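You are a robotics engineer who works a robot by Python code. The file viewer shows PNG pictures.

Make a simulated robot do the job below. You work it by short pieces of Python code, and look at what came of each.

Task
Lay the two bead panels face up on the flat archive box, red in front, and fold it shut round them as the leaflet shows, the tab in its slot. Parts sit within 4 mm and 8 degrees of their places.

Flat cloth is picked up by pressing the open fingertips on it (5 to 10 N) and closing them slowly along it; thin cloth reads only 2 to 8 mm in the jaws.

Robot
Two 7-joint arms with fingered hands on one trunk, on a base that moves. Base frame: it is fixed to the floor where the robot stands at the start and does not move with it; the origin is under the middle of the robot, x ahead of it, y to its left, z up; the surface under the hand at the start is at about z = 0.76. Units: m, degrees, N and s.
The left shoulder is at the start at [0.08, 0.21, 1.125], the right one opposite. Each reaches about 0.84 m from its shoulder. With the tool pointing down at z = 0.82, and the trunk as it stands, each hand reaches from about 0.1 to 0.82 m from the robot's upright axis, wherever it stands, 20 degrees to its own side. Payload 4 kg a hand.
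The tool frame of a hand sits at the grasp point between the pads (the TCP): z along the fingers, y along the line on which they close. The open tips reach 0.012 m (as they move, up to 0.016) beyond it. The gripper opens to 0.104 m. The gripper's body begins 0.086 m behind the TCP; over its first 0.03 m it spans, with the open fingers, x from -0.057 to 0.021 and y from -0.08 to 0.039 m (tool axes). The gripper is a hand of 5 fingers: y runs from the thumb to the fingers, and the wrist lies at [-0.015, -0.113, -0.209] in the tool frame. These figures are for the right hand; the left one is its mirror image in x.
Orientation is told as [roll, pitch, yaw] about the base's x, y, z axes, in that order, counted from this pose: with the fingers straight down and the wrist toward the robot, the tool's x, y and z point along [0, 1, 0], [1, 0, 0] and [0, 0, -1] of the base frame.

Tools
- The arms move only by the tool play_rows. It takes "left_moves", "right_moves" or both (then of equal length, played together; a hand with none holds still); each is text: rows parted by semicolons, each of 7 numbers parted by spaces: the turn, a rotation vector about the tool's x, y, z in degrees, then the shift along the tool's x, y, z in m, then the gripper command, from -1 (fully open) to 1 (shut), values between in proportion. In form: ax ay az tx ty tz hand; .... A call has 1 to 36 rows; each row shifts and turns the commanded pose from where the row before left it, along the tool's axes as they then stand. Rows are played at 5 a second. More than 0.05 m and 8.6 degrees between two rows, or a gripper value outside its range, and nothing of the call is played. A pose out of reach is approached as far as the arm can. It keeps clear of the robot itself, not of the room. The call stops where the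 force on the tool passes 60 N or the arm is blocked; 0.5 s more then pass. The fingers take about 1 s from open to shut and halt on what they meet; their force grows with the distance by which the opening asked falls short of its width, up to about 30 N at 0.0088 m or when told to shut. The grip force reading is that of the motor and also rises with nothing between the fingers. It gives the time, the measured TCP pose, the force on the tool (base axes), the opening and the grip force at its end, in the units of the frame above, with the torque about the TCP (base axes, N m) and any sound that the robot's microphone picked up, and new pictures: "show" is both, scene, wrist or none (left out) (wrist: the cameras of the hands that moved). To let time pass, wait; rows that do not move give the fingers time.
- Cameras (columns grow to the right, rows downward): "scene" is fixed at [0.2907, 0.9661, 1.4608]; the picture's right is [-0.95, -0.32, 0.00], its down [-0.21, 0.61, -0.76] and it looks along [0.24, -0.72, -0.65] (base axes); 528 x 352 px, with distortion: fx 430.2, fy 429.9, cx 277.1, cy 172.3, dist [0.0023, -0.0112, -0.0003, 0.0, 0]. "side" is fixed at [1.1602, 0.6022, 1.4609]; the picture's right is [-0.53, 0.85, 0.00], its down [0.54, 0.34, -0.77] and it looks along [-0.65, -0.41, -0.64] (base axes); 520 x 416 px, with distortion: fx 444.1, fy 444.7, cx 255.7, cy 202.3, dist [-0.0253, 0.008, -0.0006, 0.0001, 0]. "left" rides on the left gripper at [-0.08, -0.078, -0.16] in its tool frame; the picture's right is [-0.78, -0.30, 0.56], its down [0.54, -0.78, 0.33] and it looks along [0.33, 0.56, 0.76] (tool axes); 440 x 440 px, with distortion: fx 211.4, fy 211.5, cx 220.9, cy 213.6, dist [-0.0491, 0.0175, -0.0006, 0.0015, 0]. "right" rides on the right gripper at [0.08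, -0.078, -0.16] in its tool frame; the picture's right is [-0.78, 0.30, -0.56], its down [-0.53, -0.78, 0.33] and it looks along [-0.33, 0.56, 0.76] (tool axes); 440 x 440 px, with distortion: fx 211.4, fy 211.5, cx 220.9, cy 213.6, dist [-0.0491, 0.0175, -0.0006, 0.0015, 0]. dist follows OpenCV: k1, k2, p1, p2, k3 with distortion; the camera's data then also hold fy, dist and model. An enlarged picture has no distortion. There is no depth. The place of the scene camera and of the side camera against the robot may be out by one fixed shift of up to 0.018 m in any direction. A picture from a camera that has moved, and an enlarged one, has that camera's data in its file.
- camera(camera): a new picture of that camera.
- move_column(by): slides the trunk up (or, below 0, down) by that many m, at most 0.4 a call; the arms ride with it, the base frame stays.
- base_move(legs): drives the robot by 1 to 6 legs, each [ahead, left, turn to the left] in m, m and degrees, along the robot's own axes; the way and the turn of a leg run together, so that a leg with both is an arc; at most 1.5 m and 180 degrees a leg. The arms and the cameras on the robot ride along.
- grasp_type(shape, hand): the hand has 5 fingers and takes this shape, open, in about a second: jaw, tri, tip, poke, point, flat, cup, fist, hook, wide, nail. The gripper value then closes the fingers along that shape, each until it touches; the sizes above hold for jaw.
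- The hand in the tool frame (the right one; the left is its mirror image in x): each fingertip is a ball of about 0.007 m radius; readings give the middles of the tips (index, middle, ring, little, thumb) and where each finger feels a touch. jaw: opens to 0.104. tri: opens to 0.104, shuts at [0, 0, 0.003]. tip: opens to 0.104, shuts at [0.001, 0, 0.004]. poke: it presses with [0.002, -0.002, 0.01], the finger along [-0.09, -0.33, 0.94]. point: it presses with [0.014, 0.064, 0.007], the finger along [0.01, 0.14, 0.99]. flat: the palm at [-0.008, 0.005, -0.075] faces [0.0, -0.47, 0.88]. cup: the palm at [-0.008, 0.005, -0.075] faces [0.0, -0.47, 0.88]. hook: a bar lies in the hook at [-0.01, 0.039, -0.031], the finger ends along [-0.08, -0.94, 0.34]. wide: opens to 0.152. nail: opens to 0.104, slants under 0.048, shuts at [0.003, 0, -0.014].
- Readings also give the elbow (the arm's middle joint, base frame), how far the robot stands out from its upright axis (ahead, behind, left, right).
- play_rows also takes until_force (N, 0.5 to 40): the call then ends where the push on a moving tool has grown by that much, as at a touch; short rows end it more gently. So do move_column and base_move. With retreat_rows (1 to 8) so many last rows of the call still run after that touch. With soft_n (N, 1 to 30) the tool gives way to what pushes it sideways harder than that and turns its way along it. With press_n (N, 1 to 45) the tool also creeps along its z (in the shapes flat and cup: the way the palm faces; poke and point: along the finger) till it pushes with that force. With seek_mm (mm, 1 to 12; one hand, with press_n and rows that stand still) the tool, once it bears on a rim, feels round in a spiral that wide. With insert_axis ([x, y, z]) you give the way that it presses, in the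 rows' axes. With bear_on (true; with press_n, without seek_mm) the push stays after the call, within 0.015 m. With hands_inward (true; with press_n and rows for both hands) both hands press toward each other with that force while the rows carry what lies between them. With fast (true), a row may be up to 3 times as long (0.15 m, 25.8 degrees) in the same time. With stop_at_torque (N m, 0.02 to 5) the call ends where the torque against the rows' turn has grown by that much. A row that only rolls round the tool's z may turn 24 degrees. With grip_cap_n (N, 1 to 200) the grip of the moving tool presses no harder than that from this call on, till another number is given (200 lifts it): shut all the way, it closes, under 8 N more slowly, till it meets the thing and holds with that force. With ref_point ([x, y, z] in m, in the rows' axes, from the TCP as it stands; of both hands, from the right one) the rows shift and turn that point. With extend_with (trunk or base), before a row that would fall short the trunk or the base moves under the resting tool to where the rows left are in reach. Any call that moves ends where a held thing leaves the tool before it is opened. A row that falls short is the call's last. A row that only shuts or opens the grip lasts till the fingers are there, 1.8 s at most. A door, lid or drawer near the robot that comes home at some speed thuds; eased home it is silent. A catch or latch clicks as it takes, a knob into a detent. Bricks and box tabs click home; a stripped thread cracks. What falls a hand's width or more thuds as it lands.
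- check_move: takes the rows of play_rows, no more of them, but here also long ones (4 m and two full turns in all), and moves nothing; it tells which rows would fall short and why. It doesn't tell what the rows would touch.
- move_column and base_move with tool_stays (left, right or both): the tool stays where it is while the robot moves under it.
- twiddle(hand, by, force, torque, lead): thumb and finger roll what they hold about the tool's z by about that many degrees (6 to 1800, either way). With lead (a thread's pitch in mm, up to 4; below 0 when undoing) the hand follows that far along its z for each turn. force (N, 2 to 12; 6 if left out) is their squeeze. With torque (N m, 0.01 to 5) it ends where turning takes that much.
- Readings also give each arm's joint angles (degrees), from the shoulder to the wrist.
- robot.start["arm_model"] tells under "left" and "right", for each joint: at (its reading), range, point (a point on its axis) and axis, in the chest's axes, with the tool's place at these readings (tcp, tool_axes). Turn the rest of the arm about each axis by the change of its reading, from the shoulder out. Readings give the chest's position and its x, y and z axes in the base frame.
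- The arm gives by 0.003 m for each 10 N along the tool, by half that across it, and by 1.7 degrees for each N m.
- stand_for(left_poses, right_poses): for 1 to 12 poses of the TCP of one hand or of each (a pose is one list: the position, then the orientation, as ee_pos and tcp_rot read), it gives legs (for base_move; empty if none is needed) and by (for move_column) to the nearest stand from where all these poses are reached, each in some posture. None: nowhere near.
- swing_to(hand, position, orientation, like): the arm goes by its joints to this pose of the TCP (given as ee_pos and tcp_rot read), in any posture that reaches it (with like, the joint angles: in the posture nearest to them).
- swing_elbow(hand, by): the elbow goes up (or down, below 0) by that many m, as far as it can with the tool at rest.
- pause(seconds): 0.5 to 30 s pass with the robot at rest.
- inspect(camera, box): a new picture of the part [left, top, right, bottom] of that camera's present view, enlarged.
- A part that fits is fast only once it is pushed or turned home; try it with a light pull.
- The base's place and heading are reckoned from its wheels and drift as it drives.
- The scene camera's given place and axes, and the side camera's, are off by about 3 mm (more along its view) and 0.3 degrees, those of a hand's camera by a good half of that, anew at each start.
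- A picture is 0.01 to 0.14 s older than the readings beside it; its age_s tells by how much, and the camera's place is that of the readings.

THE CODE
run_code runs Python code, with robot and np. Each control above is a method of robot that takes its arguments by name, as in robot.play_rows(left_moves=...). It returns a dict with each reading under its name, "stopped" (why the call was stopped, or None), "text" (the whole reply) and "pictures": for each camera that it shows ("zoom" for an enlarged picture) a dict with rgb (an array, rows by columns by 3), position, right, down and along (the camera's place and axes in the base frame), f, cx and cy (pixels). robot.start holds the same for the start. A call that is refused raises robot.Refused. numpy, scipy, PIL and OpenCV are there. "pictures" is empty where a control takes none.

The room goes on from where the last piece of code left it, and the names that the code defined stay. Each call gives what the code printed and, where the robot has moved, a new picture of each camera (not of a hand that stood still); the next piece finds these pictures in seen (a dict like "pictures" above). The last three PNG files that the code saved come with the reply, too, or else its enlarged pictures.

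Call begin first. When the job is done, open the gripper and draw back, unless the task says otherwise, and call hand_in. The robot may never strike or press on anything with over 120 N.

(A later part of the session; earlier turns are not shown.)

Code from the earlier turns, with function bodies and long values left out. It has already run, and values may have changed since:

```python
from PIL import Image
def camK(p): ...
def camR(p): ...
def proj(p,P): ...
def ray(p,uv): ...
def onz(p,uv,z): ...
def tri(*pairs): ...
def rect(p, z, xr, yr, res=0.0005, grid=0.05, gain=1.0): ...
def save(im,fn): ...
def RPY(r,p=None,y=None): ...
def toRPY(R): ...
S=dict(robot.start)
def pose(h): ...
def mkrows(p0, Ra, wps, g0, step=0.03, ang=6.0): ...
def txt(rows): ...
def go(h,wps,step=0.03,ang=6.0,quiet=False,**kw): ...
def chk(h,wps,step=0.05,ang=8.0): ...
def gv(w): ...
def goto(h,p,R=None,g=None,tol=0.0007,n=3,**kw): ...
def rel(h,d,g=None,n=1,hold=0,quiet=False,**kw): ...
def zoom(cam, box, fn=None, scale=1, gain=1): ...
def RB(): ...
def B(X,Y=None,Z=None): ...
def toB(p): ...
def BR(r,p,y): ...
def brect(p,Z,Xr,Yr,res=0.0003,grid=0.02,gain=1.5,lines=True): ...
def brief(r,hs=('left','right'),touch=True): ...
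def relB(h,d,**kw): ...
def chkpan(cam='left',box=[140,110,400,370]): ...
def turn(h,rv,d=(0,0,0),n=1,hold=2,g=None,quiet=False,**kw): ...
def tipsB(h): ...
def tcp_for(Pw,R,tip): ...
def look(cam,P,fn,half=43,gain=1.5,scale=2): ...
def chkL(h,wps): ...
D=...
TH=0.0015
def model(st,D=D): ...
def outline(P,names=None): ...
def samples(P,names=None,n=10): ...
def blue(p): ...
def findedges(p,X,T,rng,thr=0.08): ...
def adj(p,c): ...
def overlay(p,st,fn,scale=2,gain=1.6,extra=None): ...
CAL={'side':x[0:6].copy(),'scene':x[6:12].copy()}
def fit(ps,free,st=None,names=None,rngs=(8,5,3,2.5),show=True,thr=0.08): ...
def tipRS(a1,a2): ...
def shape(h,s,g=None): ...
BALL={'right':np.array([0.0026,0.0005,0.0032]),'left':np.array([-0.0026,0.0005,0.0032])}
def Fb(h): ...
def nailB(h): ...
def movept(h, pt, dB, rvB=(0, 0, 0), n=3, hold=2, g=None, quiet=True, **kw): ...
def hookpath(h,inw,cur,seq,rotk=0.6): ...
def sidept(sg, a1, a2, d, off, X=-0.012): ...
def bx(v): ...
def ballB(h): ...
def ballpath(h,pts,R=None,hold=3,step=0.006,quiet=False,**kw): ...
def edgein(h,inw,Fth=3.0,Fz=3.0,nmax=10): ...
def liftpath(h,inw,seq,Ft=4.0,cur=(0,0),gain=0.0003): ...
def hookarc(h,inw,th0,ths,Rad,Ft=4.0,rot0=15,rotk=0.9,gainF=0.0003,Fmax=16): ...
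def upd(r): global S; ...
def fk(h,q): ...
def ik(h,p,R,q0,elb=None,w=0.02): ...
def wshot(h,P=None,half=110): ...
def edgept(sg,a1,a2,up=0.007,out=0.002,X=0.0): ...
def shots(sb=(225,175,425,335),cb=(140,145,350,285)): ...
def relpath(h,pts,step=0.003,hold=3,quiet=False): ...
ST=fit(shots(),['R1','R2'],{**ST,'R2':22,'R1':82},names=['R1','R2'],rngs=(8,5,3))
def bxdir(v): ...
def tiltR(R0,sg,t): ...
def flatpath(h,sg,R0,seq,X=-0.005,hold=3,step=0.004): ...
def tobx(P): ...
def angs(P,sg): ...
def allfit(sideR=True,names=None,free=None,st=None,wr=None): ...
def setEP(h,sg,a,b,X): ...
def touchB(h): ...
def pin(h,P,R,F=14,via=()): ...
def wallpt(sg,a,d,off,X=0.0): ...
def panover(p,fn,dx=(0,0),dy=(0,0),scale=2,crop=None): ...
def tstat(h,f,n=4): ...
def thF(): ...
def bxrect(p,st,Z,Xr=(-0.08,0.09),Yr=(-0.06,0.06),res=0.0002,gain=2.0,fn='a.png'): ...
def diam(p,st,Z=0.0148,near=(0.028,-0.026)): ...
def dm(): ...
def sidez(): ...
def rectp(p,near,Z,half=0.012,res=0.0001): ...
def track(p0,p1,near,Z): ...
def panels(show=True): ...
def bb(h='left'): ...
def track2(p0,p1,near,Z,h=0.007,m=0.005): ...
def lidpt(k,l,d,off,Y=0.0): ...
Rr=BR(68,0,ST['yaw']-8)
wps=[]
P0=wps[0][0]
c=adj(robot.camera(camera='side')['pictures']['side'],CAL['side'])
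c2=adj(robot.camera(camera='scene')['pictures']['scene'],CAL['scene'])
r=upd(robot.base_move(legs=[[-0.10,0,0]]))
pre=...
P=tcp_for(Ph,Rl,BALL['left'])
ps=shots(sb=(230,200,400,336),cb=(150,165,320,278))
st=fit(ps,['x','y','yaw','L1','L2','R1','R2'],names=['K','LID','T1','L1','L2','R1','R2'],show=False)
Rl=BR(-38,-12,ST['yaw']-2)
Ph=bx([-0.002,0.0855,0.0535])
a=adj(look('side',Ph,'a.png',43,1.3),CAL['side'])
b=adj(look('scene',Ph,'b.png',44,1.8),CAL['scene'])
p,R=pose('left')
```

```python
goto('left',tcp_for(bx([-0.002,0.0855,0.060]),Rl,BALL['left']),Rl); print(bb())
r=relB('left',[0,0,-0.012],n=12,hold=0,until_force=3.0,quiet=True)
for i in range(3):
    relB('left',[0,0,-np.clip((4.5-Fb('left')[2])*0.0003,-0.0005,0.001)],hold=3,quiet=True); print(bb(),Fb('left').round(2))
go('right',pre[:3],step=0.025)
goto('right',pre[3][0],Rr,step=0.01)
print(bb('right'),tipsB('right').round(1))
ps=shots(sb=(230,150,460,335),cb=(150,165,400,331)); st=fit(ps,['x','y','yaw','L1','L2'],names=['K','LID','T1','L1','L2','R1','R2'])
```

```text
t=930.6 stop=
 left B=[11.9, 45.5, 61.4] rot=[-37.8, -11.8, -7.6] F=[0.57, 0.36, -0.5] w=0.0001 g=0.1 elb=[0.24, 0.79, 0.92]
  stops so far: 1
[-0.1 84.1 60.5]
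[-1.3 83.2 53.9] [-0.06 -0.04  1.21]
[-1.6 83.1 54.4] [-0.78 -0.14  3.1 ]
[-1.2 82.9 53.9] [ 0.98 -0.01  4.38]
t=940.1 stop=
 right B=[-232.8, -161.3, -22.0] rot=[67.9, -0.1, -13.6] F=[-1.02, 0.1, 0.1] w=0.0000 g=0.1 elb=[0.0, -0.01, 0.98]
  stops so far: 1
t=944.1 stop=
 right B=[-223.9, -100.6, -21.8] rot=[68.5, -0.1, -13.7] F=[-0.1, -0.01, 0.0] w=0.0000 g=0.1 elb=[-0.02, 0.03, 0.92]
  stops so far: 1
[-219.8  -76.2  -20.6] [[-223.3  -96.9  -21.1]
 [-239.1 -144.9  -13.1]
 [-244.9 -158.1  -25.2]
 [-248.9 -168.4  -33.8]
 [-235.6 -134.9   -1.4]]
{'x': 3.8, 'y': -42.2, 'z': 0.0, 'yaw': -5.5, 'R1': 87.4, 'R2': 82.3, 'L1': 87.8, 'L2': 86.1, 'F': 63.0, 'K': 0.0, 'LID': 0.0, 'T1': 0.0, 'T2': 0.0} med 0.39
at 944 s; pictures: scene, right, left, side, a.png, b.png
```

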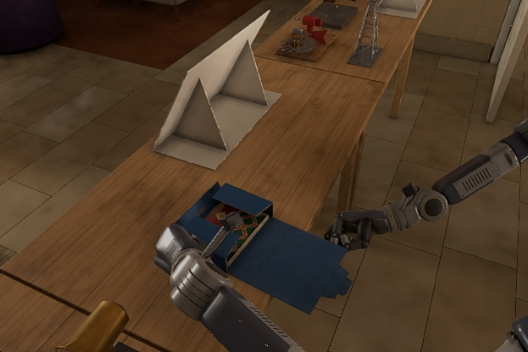

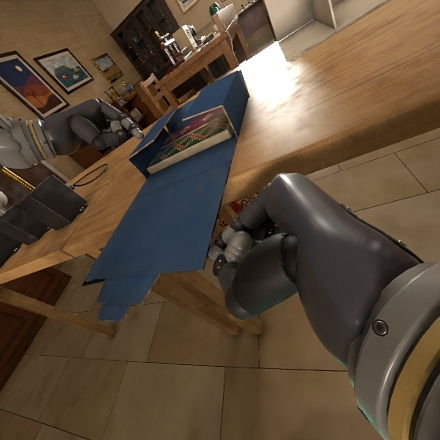

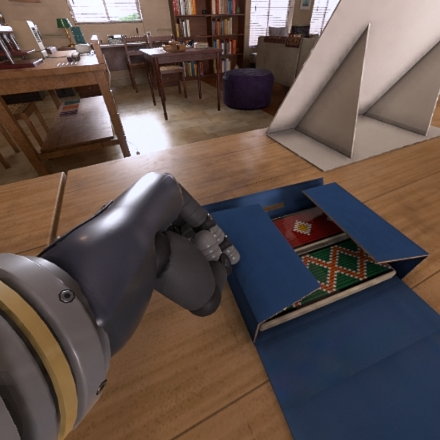

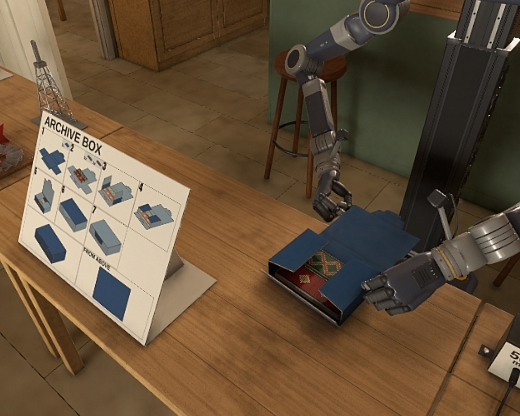

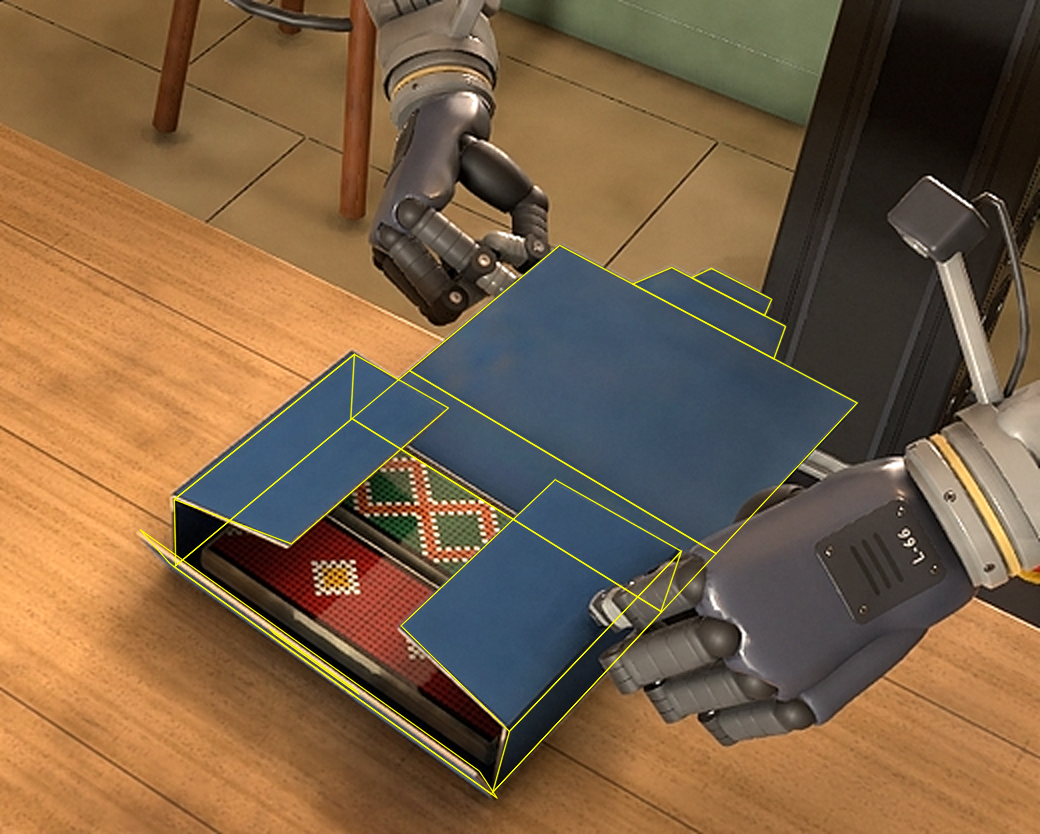

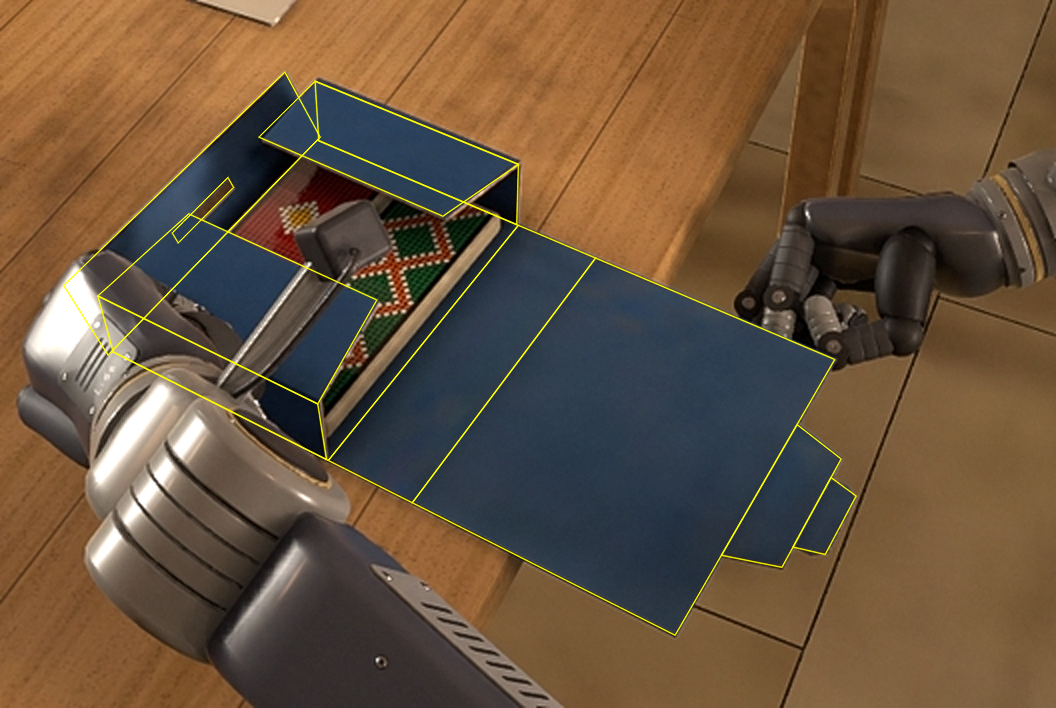

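```python
ballpath('right',[lidpt(k,l,0.108,0.012,-0.076) for k,l in [(0,0),(5,5),(12,12),(22,18),(35,20)]],Rr,step=0.006)
print(Fb('left').round(2))
def shots2(): return shots(sb=(230,140,460,335),cb=(150,120,400,300))
ps=shots2(); st=fit(ps,['K','LID'],st={**ST,'K':35,'LID':20},names=['K','LID','T1','T2'],rngs=(14,8,5,3))
```

```text
t=950.0 stop=
 right B=[-181.2, -105.8, 108.3] rot=[67.6, 0.0, -13.2] F=[-0.55, 0.09, -0.6] w=0.0000 g=0.1 elb=[-0.04, 0.07, 0.89]
   touch(B) [[-180.7, -107.4, 119.0], None, None, None, None]
  stops so far: 1
   ball [-188.  -102.4  111.5]
[-0.21  0.2   1.1 ]
{'x': 3.7, 'y': -42.2, 'z': 0.0, 'yaw': -5.5, 'R1': 87.4, 'R2': 82.3, 'L1': 85.9, 'L2': 84.9, 'F': 63.0, 'K': 34.7, 'LID': 18.9, 'T1': 0.0, 'T2': 0.0} med 1.47
at 950 s; pictures: scene, right, side, a.png, b.png
```

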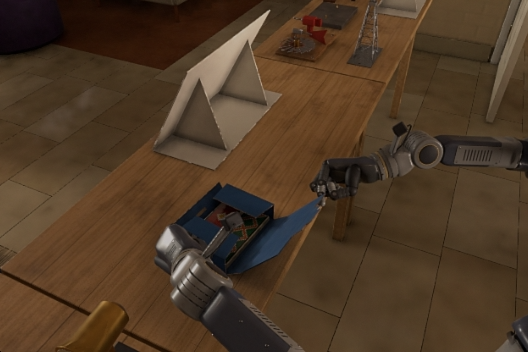

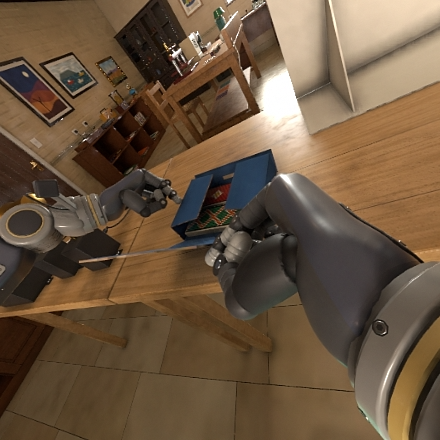

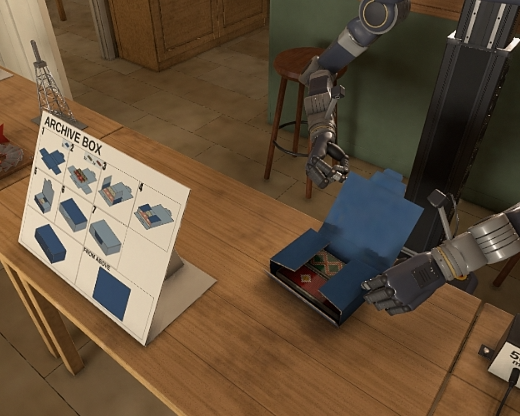

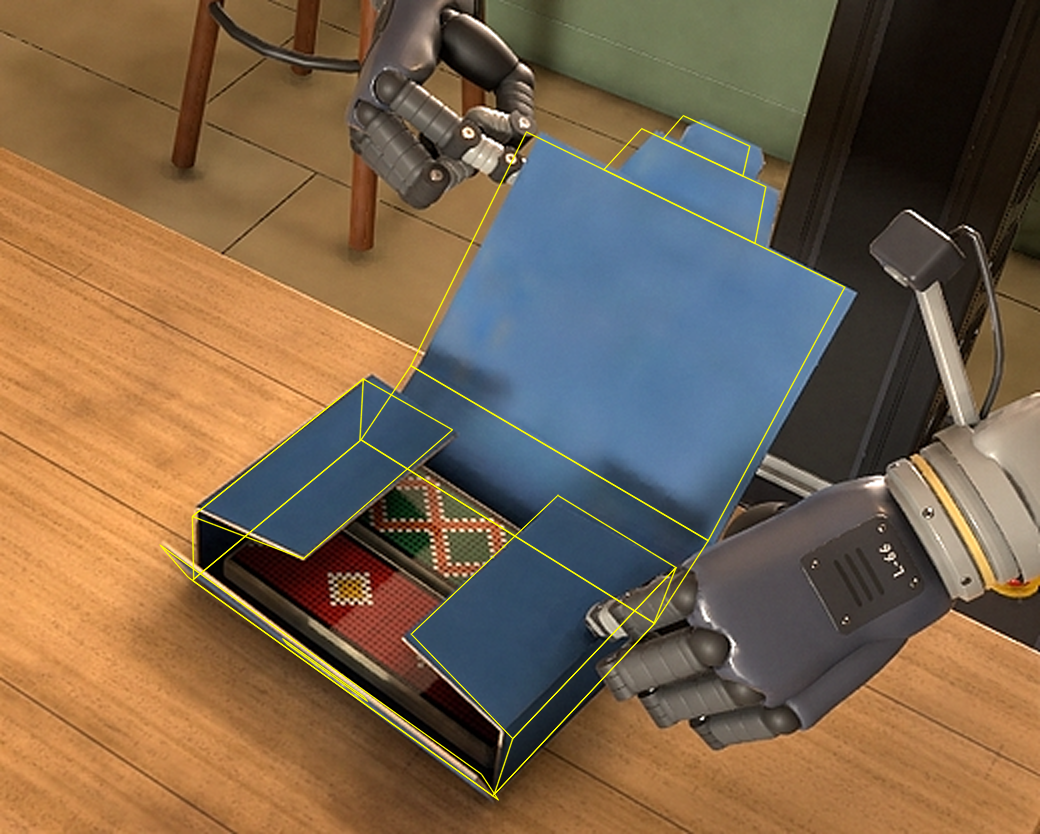

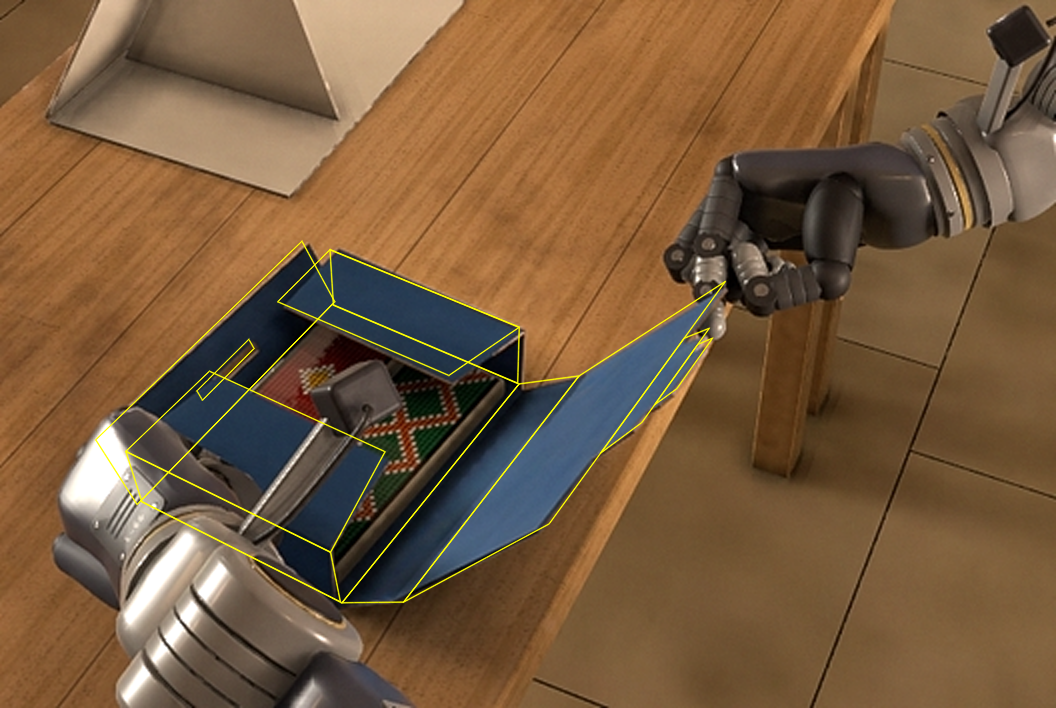

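```python
st=fit(ps,['x','y','yaw','K','LID','L1','L2'],st={**st,'yaw':-7.5},names=['K','LID','T1','T2','R1','R2','L1','L2','F'],rngs=(8,5,3,2.5),show=False); ST.update(st)
print(bb(),bb('right'))
for i in range(4):
    relB('left',[0,0.0003,-np.clip((5-Fb('left')[2])*0.0003,-0.0005,0.001)],hold=3,quiet=True); print(bb(),Fb('left').round(2))
ps=shots2(); st=fit(ps,['x','y','yaw','K','LID','L1','L2'],names=['K','LID','T1','T2','R1','R2','L1','L2','F']); ST.update(st)
```

```text
{'x': 1.9, 'y': -39.4, 'z': 0.0, 'yaw': -6.9, 'R1': 87.4, 'R2': 82.3, 'L1': 91.9, 'L2': 84.5, 'F': 63.0, 'K': 39.4, 'LID': 13.7, 'T1': 0.0, 'T2': 0.0} med 0.65
[-1.8 80.9 54.2] [-173.   -83.8  109.5]
[-1.3 82.5 52. ] [ 0.1  -0.13  2.65]
[-1.2 82.5 52.2] [ 0.95 -0.    3.02]
[-1.3 82.4 52.1] [ 0.38 -0.12  3.98]
[-1.6 82.2 52.9] [-0.12 -0.22  5.07]
{'x': 2.1, 'y': -39.2, 'z': 0.0, 'yaw': -6.8, 'R1': 87.4, 'R2': 82.3, 'L1': 91.9, 'L2': 84.4, 'F': 63.0, 'K': 40.7, 'LID': 12.1, 'T1': 0.0, 'T2': 0.0} med 0.69
at 955 s; pictures: scene, side, a.png, b.png
```

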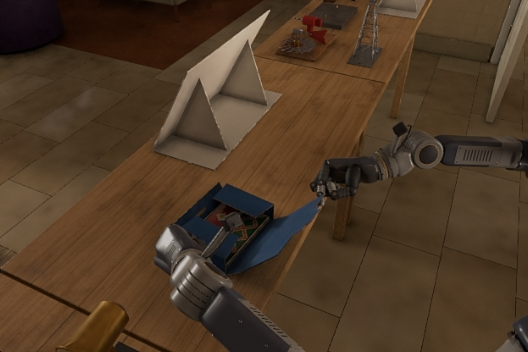

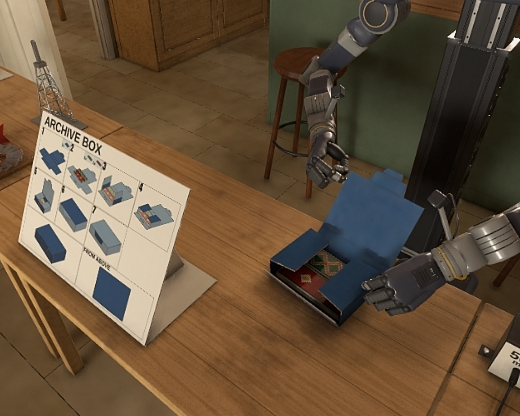

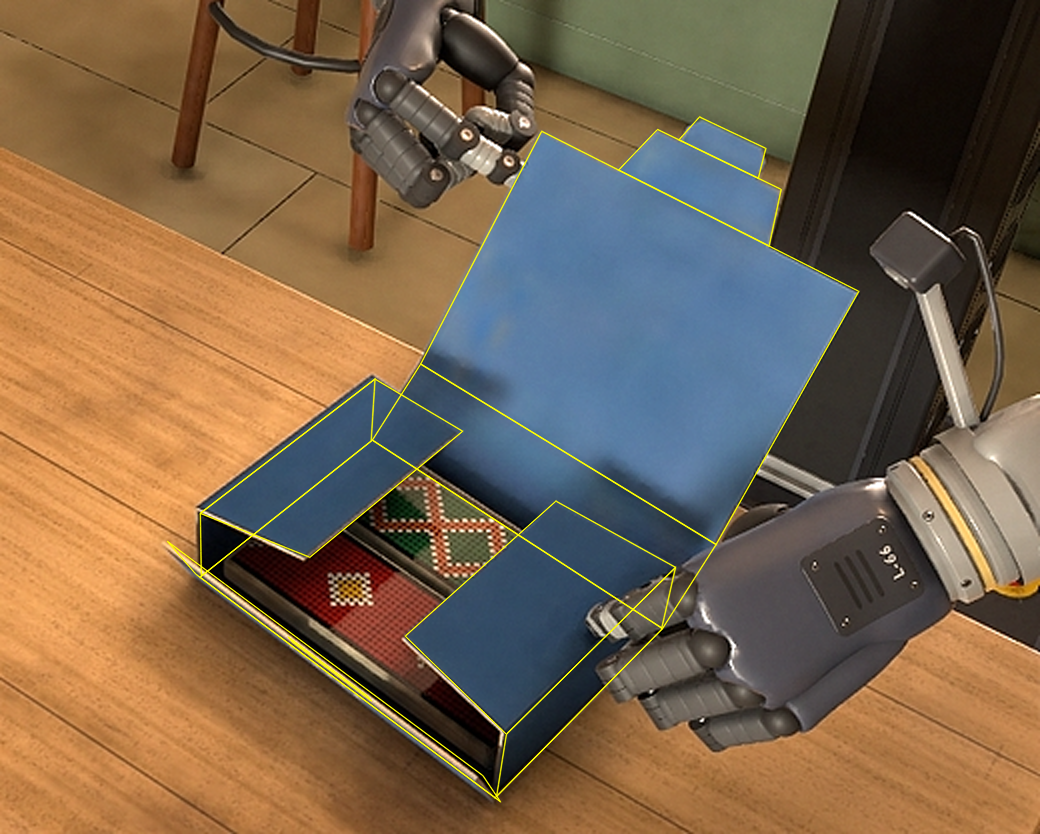

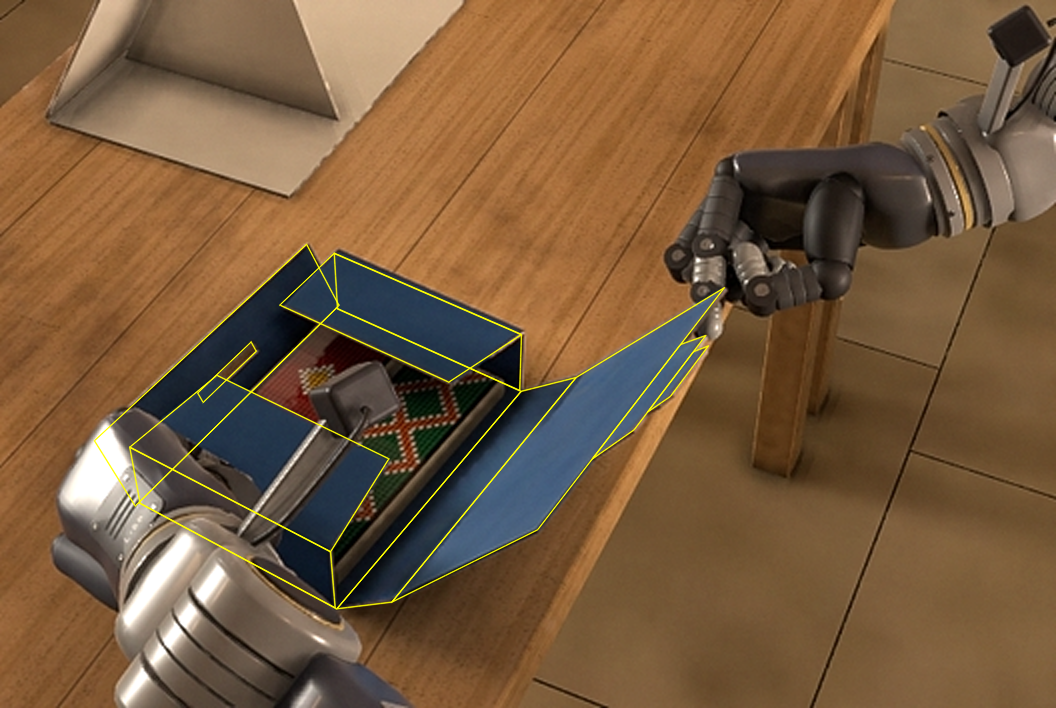

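```python
Rr2=BR(70,0,ST['yaw']-15)
ballpath('right',[lidpt(40.7,12,0.106,0.011,-0.077)],Rr2,step=0.003,quiet=True)
ballpath('right',[lidpt(k,l,0.104,0.010,-0.076) for k,l in [(50,16),(62,18),(74,18)]],Rr2,step=0.006)
print(Fb('left').round(2))
ps=shots2(); st=fit(ps,['x','y','yaw','K','LID'],st={**ST,'K':74,'LID':17},names=['K','LID','T1','T2','R1','R2','F'],rngs=(10,8,5,3),show=False); ST.update(st); print(bb('right'))
relB('left',[0,0,-np.clip((5-Fb('left')[2])*0.0003,-0.0005,0.001)],hold=2,quiet=True)
ballpath('right',[lidpt(k,l,0.104,0.010,-0.076) for k,l in [(82,19),(90,22),(90,32)]],Rr2,step=0.006)
print(Fb('left').round(2))
ps=shots2(); st=fit(ps,['x','y','yaw','K','LID'],st={**ST,'K':89,'LID':32},names=['K','LID','T1','T2','R1','R2','F'],rngs=(10,8,5,3)); ST.update(st); print(bb('right'))
```

```text
t=961.0 stop=
 right B=[-92.0, -108.2, 148.7] rot=[70.2, 0.2, -22.0] F=[-0.16, -0.17, 0.17] w=0.0000 g=0.0 elb=[0.03, 0.1, 0.87]
   touch(B) [[-89.0, -116.2, 157.3], None, None, None, None]
  stops so far: 1
   ball [ -98.  -105.2  152.9]
[-0.26  0.41  0.58]
{'x': 2.4, 'y': -38.5, 'z': 0.0, 'yaw': -8.4, 'R1': 87.4, 'R2': 82.3, 'L1': 91.9, 'L2': 84.4, 'F': 63.0, 'K': 71.1, 'LID': 21.2, 'T1': 0.0, 'T2': 0.0} med 0.63
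[-81.7 -79.2 150.1]
t=965.0 stop=
 right B=[-26.4, -112.9, 141.0] rot=[69.9, -0.1, -21.8] F=[-0.63, 0.05, 0.29] w=0.0000 g=0.0 elb=[0.09, 0.08, 0.9]
   touch(B) [[-20.8, -130.8, 148.8], None, None, None, None]
  stops so far: 1
   ball [ -31.3 -109.7  144.3]
[-0.05  0.14  0.1 ]
{'x': 12.0, 'y': -44.4, 'z': 0.0, 'yaw': -2.8, 'R1': 87.4, 'R2': 82.3, 'L1': 91.9, 'L2': 84.4, 'F': 63.0, 'K': 85.2, 'LID': 29.1, 'T1': 0.0, 'T2': 0.0} med 0.72
[-33.3 -66.8 142.3]
at 965 s; pictures: scene, right, left, side, a.png, b.png
```

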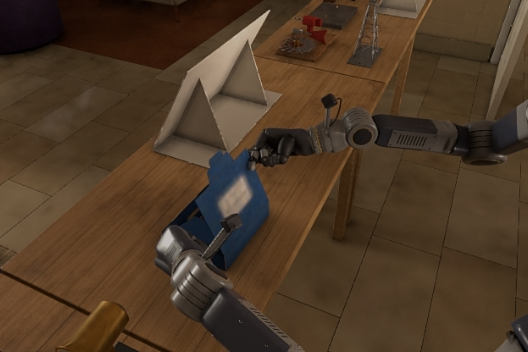

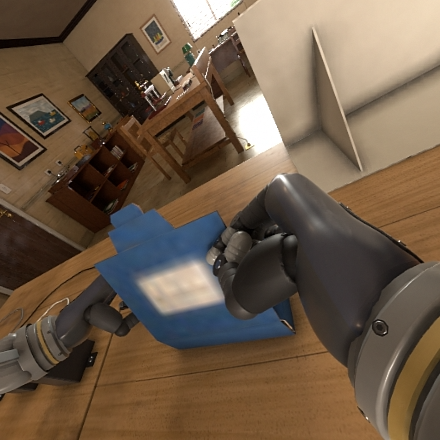

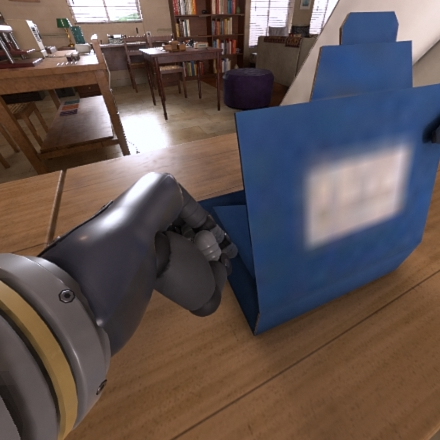

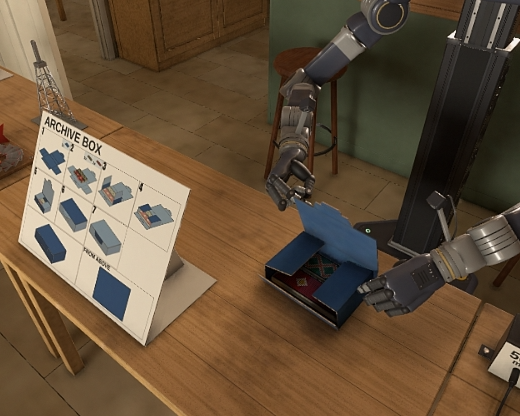

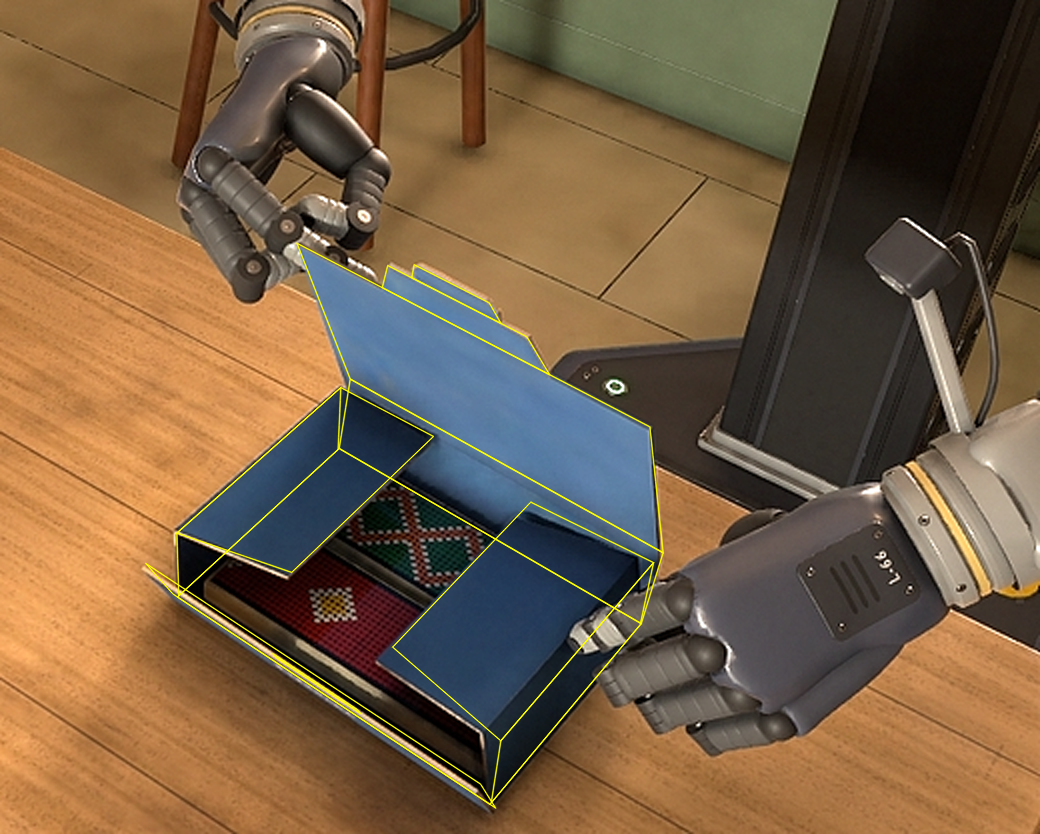

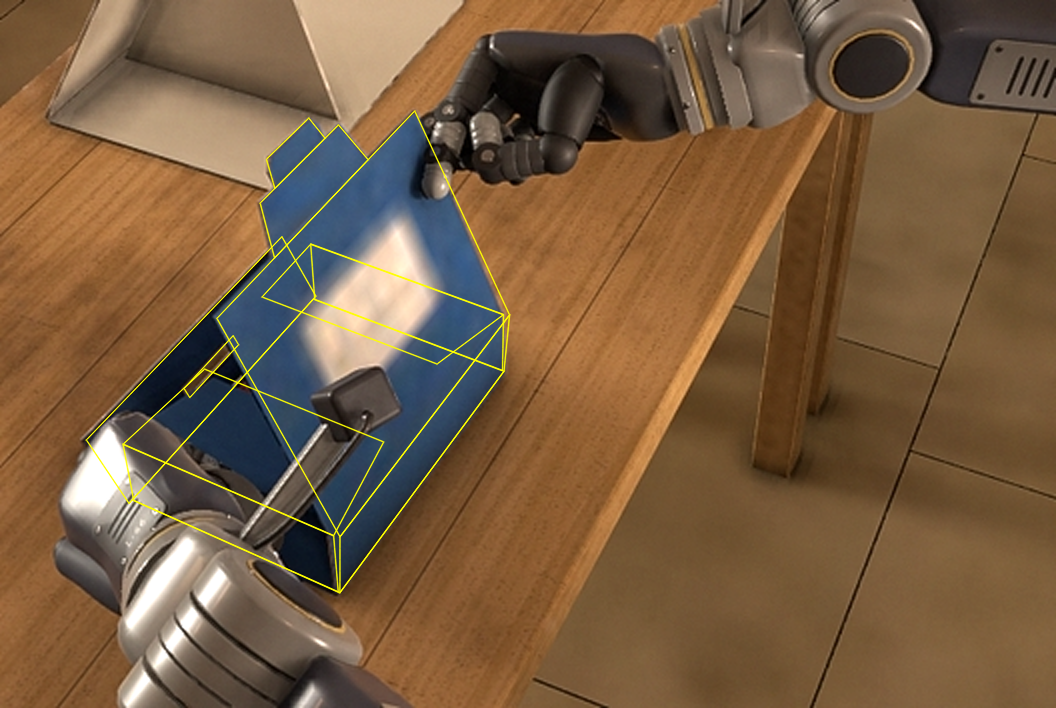

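```python
st=fit(ps,['L1','L2'],st={**ST,'L1':103,'L2':82},names=['L1','L2'],show=False)
p,R=pose('left')
go('left',[(p+bxdir([0,0.012,0.015]),R,None),(B(-0.02,0.12,0.10),R,None),(B(-0.12,0.17,0.15),BR(-10,-25,-4),None)],step=0.02)
upd(robot.pause(seconds=4))
ballpath('right',[lidpt(k,l,0.104,0.010,-0.070) for k,l in [(78,20),(66,12),(52,6)]],Rr2,step=0.008,quiet=True)
p,R=pose('right')
go('right',[(p+bxdir([-0.005,-0.06,0.0]),R,None)])
ps=shots2(); st=fit(ps,['x','y','yaw','K','LID','L1','L2','R1','R2'],st={**ST,'K':60,'LID':8,'L1':88,'L2':85},names=['K','LID','T1','T2','R1','R2','F','L1','L2'],rngs=(14,8,5,3)); ST.update(st)
```

```text
{'x': 12.0, 'y': -44.4, 'z': 0.0, 'yaw': -2.8, 'R1': 87.4, 'R2': 82.3, 'L1': 102.1, 'L2': 86.1, 'F': 63.0, 'K': 85.2, 'LID': 29.1, 'T1': 0.0, 'T2': 0.0} med 0.67
t=968.6 stop=
 left B=[-119.2, 171.0, 151.7] rot=[-10.2, -25.3, -3.6] F=[-0.53, 0.25, 0.6] w=0.0001 g=0.0 elb=[0.1, 0.84, 0.88]
  stops so far: 1
t=978.0 stop=
 right B=[-160.6, -170.0, 121.3] rot=[69.9, -0.1, -21.8] F=[-0.05, -0.51, 0.4] w=0.0000 g=0.0 elb=[-0.06, 0.05, 0.91]
  stops so far: 1
{'x': 14.9, 'y': -44.3, 'z': 0.0, 'yaw': -1.7, 'R1': 89.7, 'R2': 78.3, 'L1': 88.1, 'L2': 85.8, 'F': 63.0, 'K': 63.9, 'LID': 3.9, 'T1': 0.0, 'T2': 0.0} med 0.77
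at 978 s; pictures: scene, right, left, side, a.png, b.png
```

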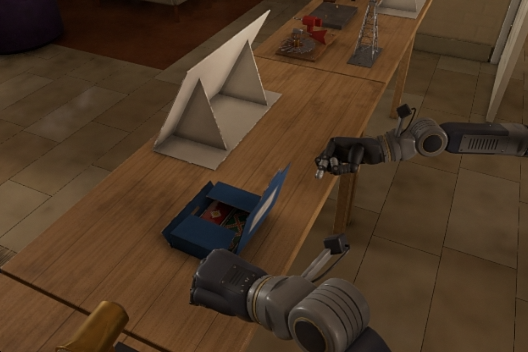

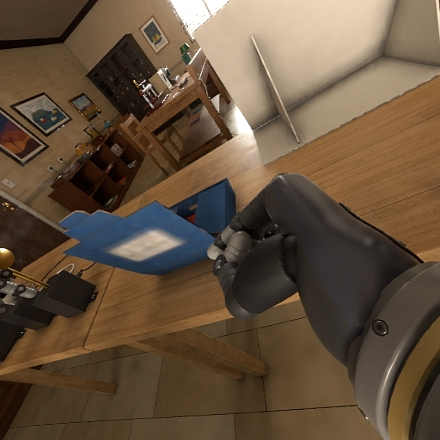

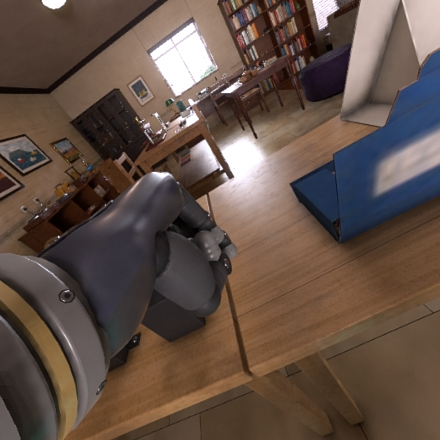

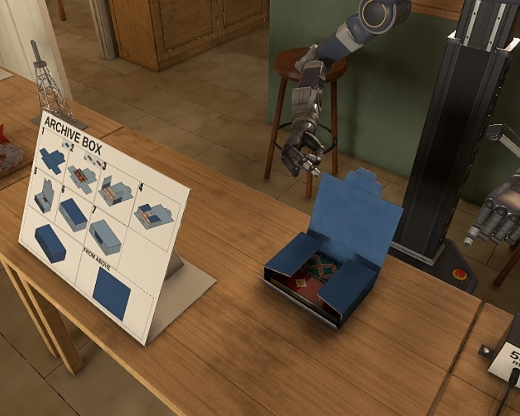

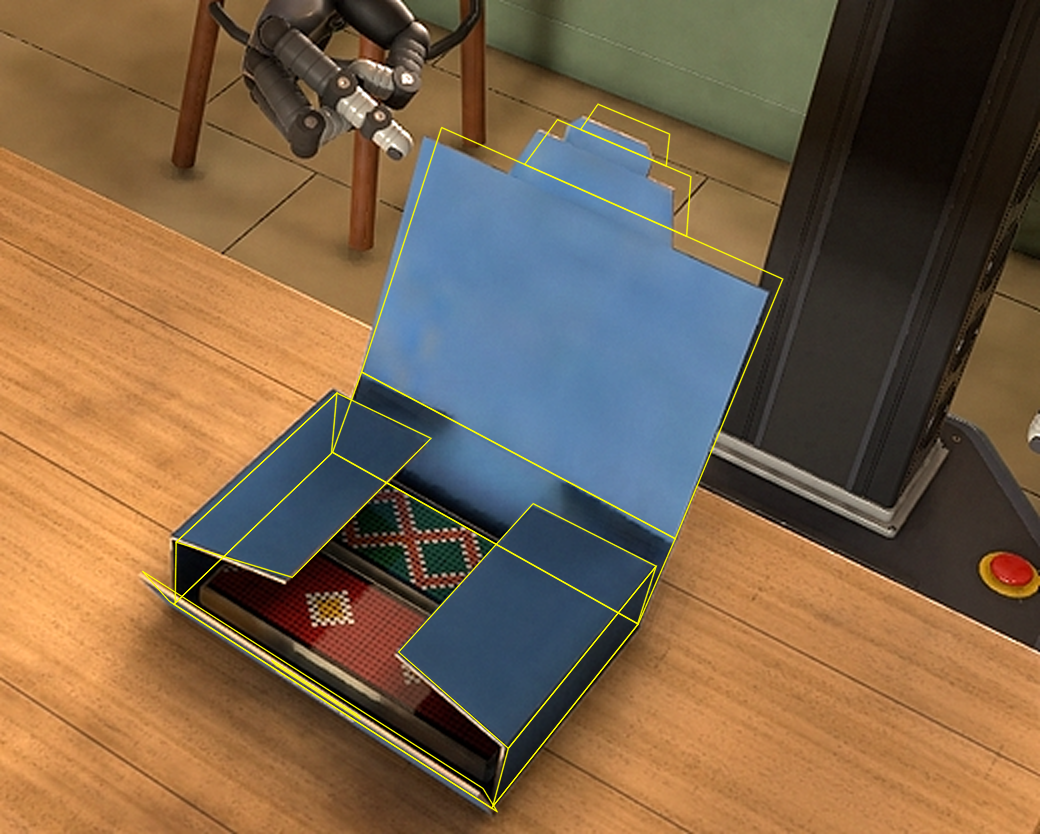

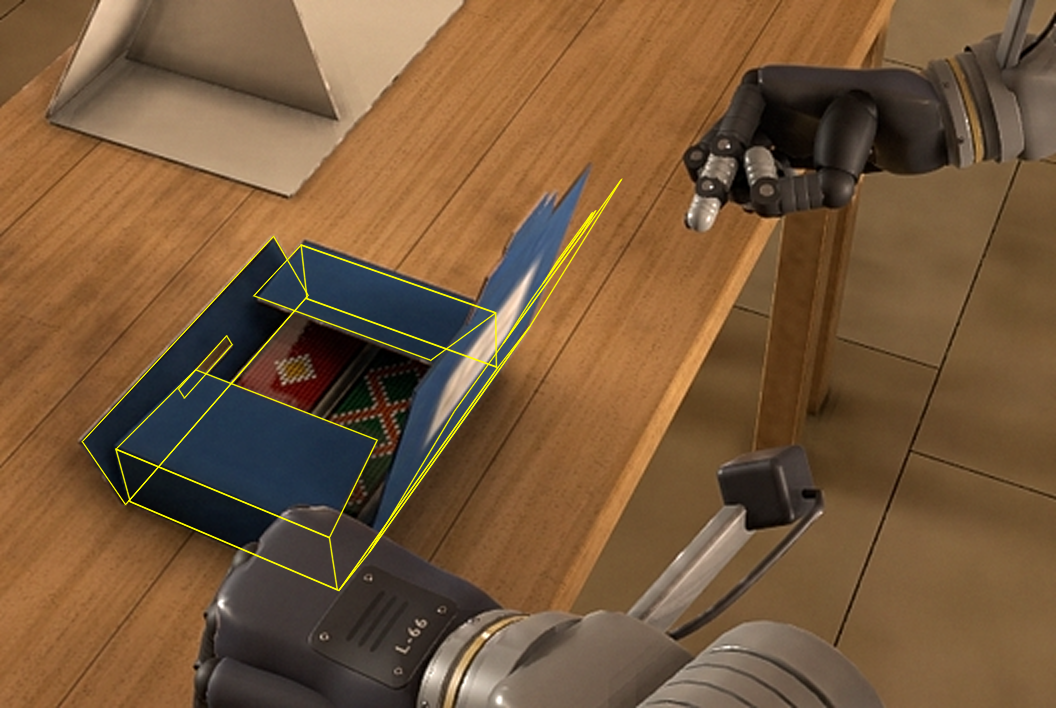

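```python
st=fit(ps,['K','LID','T1','T2'],st={**ST,'K':63,'LID':12},names=['K','LID','T1','T2'],rngs=(8,5,3,2.5)); ST.update(st)
def chain(st):
    # hinge points (box frame) and cumulative angles
    o=np.array([-D['a'],0,TH]); A=0; out={}
    for n,L in (('K','bw'),('LID','lid'),('T1','tf'),('T2','tb')):
        A+=st[n]; u=np.array([-np.cos(np.radians(A)),0,np.sin(np.radians(A))]); nn=np.array([np.sin(np.radians(A)),0,np.cos(np.radians(A))])
        out[n]=(o.copy(),u,nn,A); o=o+u*D[L]
    return out
def ppt(st,name,d,off,Y=0.0):
    o,u,nn,A=chain(st)[name]; return bx(o+u*d-nn*off+[0,Y,0])
TIP=np.array([0.001,0,0.004])
A1=chain(ST)['T1'][3]; print(A1,tobx(ppt(ST,'T1',0.016,0.001,-0.031)))
Rp=BR(47,A1-90,ST['yaw']); Pp=tcp_for(ppt(ST,'T1',0.016,0.001,-0.031),Rp,TIP)
wps=[(Pp-Rp@np.array([0,0,0.06]),Rp,None),(Pp,Rp,None)]
for t in (20,40,60,80,90):
    s={**ST,'T1':t}; R_=BR(47,A1+t-90,ST['yaw']); wps.append((tcp_for(ppt(s,'T1',0.016,0.001,-0.031),R_,TIP),R_,None))
chk('right',wps)
Rl=BR(-35,-15,ST['yaw'])
chk('left',[(tcp_for(ppt(ST,'T2',0.009,0.04,0.003),Rl,BALL['left']),Rl,None),(tcp_for(ppt({**ST,'T2':130},'T2',0.009,0.009,0.003),Rl,BALL['left']),Rl,None)])
```

```text
{'x': 14.9, 'y': -44.3, 'z': 0.0, 'yaw': -1.7, 'R1': 89.7, 'R2': 78.3, 'L1': 88.1, 'L2': 85.8, 'F': 63.0, 'K': 58.9, 'LID': 18.0, 'T1': -1.8, 'T2': -0.3} med 0.66
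75.08052954743735 [-0.12520626 -0.031       0.18827261]
every row is in reach
right fingertips at the last pose, as now bent (base frame): [[0.498, 0.376, 0.937], [0.516, 0.329, 0.947], [0.507, 0.313, 0.948], [0.501, 0.301, 0.948], [0.524, 0.343, 0.948]]
every row is in reach
left fingertips at the last pose, as now bent (base frame): [[0.489, 0.41, 0.959], [0.482, 0.449, 0.991], [0.481, 0.468, 0.989], [0.482, 0.481, 0.987], [0.48, 0.434, 0.995]]
at 978 s; pictures: scene, side, a.png, b.png
```

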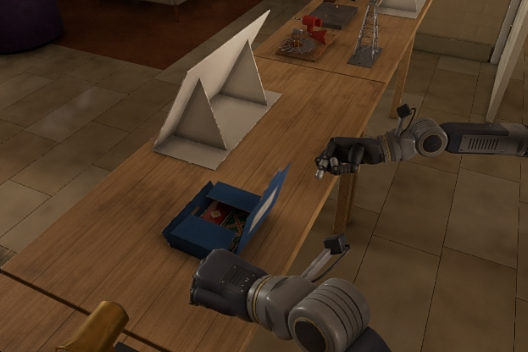

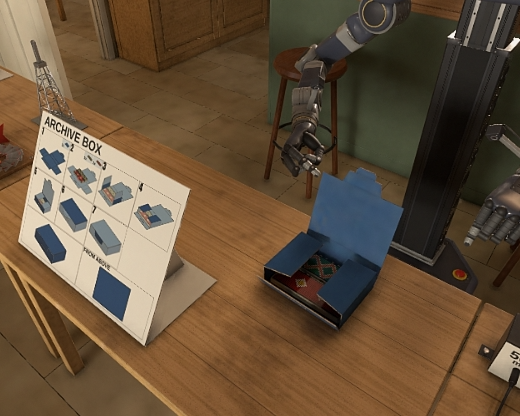

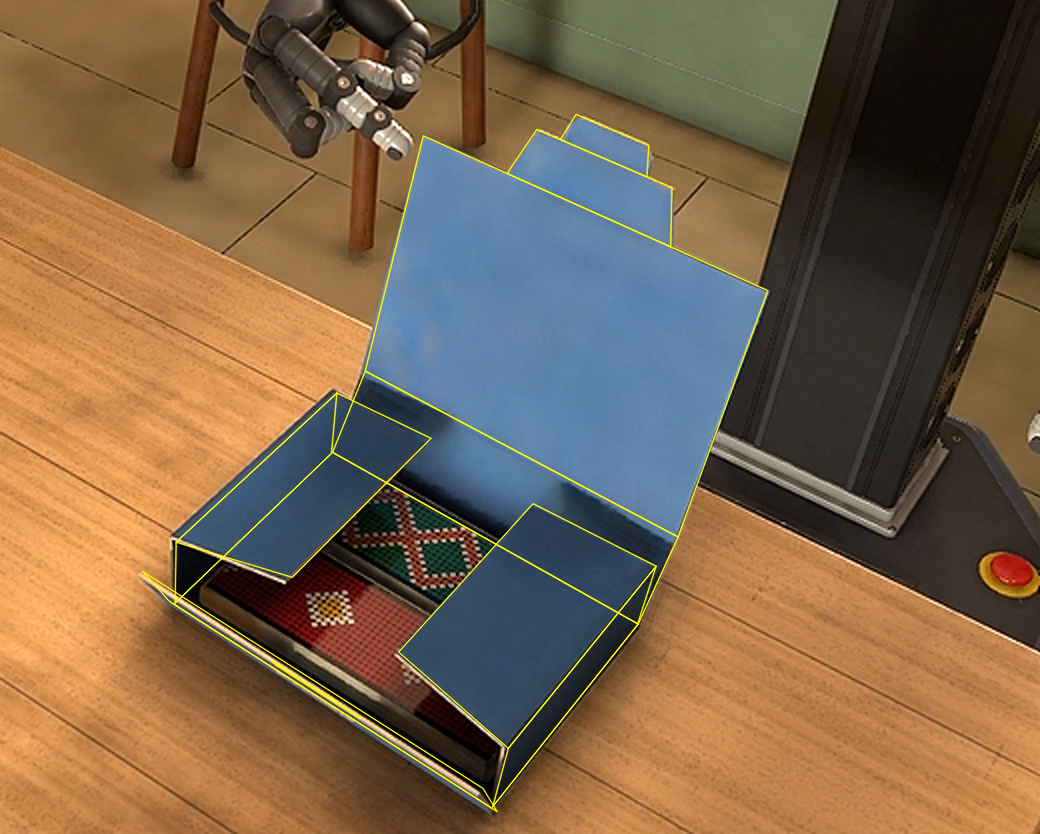

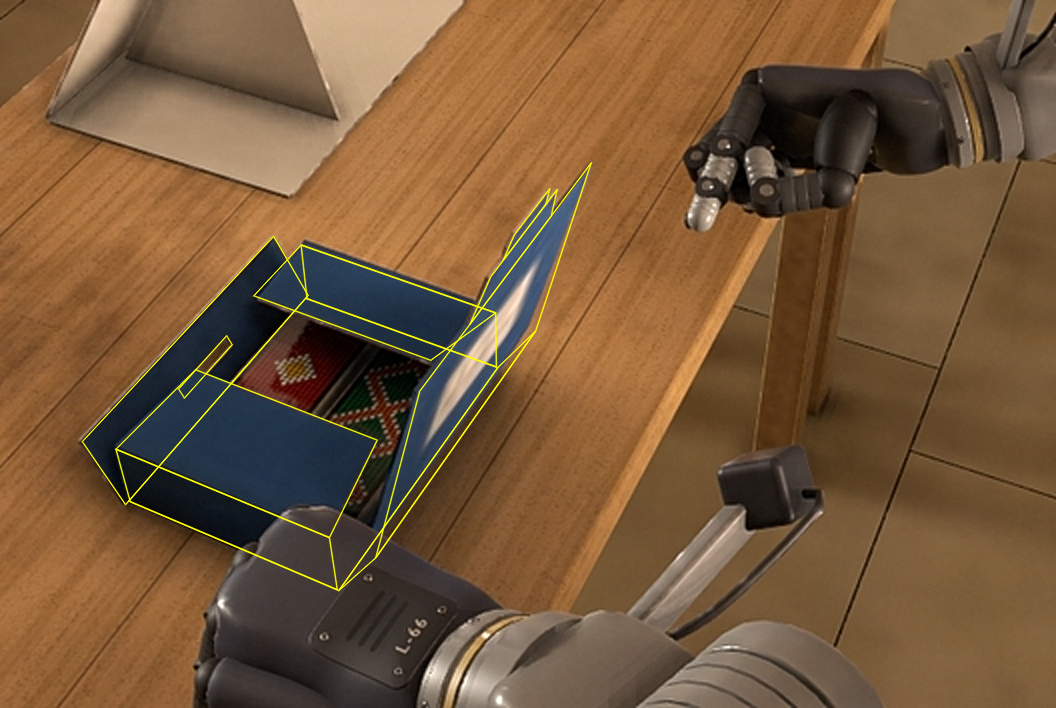

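```python
ST.update(T1=0,T2=0,K=59.5,LID=17.0)
A1=chain(ST)['T1'][3]; Rp=BR(47,A1-90,ST['yaw']); Pp=tcp_for(ppt(ST,'T1',0.016,0.001,-0.031),Rp,TIP)
p,R=pose('right')
go('right',[(p+bxdir([0,-0.03,0.06]),R,None),(Pp-Rp@np.array([0,0,0.11]),Rp,None)],quiet=True)
shape('right','tip',gv(0.03))
goto('right',Pp-Rp@np.array([0,0,0.03]),Rp,step=0.015)
goto('right',Pp,Rp,step=0.008)
print(S['right_fingertips'])
def tabshots(P=None,half=43):
    P=ppt(ST,'T2',0,0) if P is None else P
    return [adj(look('side',P,None,half),CAL['side']),adj(look('scene',P,None,half+1),CAL['scene'])]
ps=tabshots(); w=wshot('right',ppt(ST,'T2',0,0),70)
for p_,fn in zip(ps+[w],('a.png','b.png','c.png')): overlay(p_,ST,fn)
```

```text
t=986.8 stop=
 right B=[-116.6, -97.4, 209.3] rot=[47.1, -13.3, -1.9] F=[0.42, 0.75, 0.3] w=0.0291 g=0.1 elb=[0.11, -0.01, 1.02]
  stops so far: 1
t=989.5 stop=
 right B=[-113.1, -77.7, 190.5] rot=[47.2, -13.0, -1.7] F=[-0.72, 0.13, 0.3] w=0.0291 g=0.0 elb=[0.11, 0.01, 0.99]
  stops so far: 1
[[0.0, 0.0205, 0.0035], [-0.0089, -0.0029, -0.0469], [-0.0254, -0.0068, -0.0553], [-0.0372, -0.0081, -0.0615], [-0.0001, -0.0229, 0.0022]]
at 990 s; pictures: scene, right, side, a.png, b.png, c.png
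```

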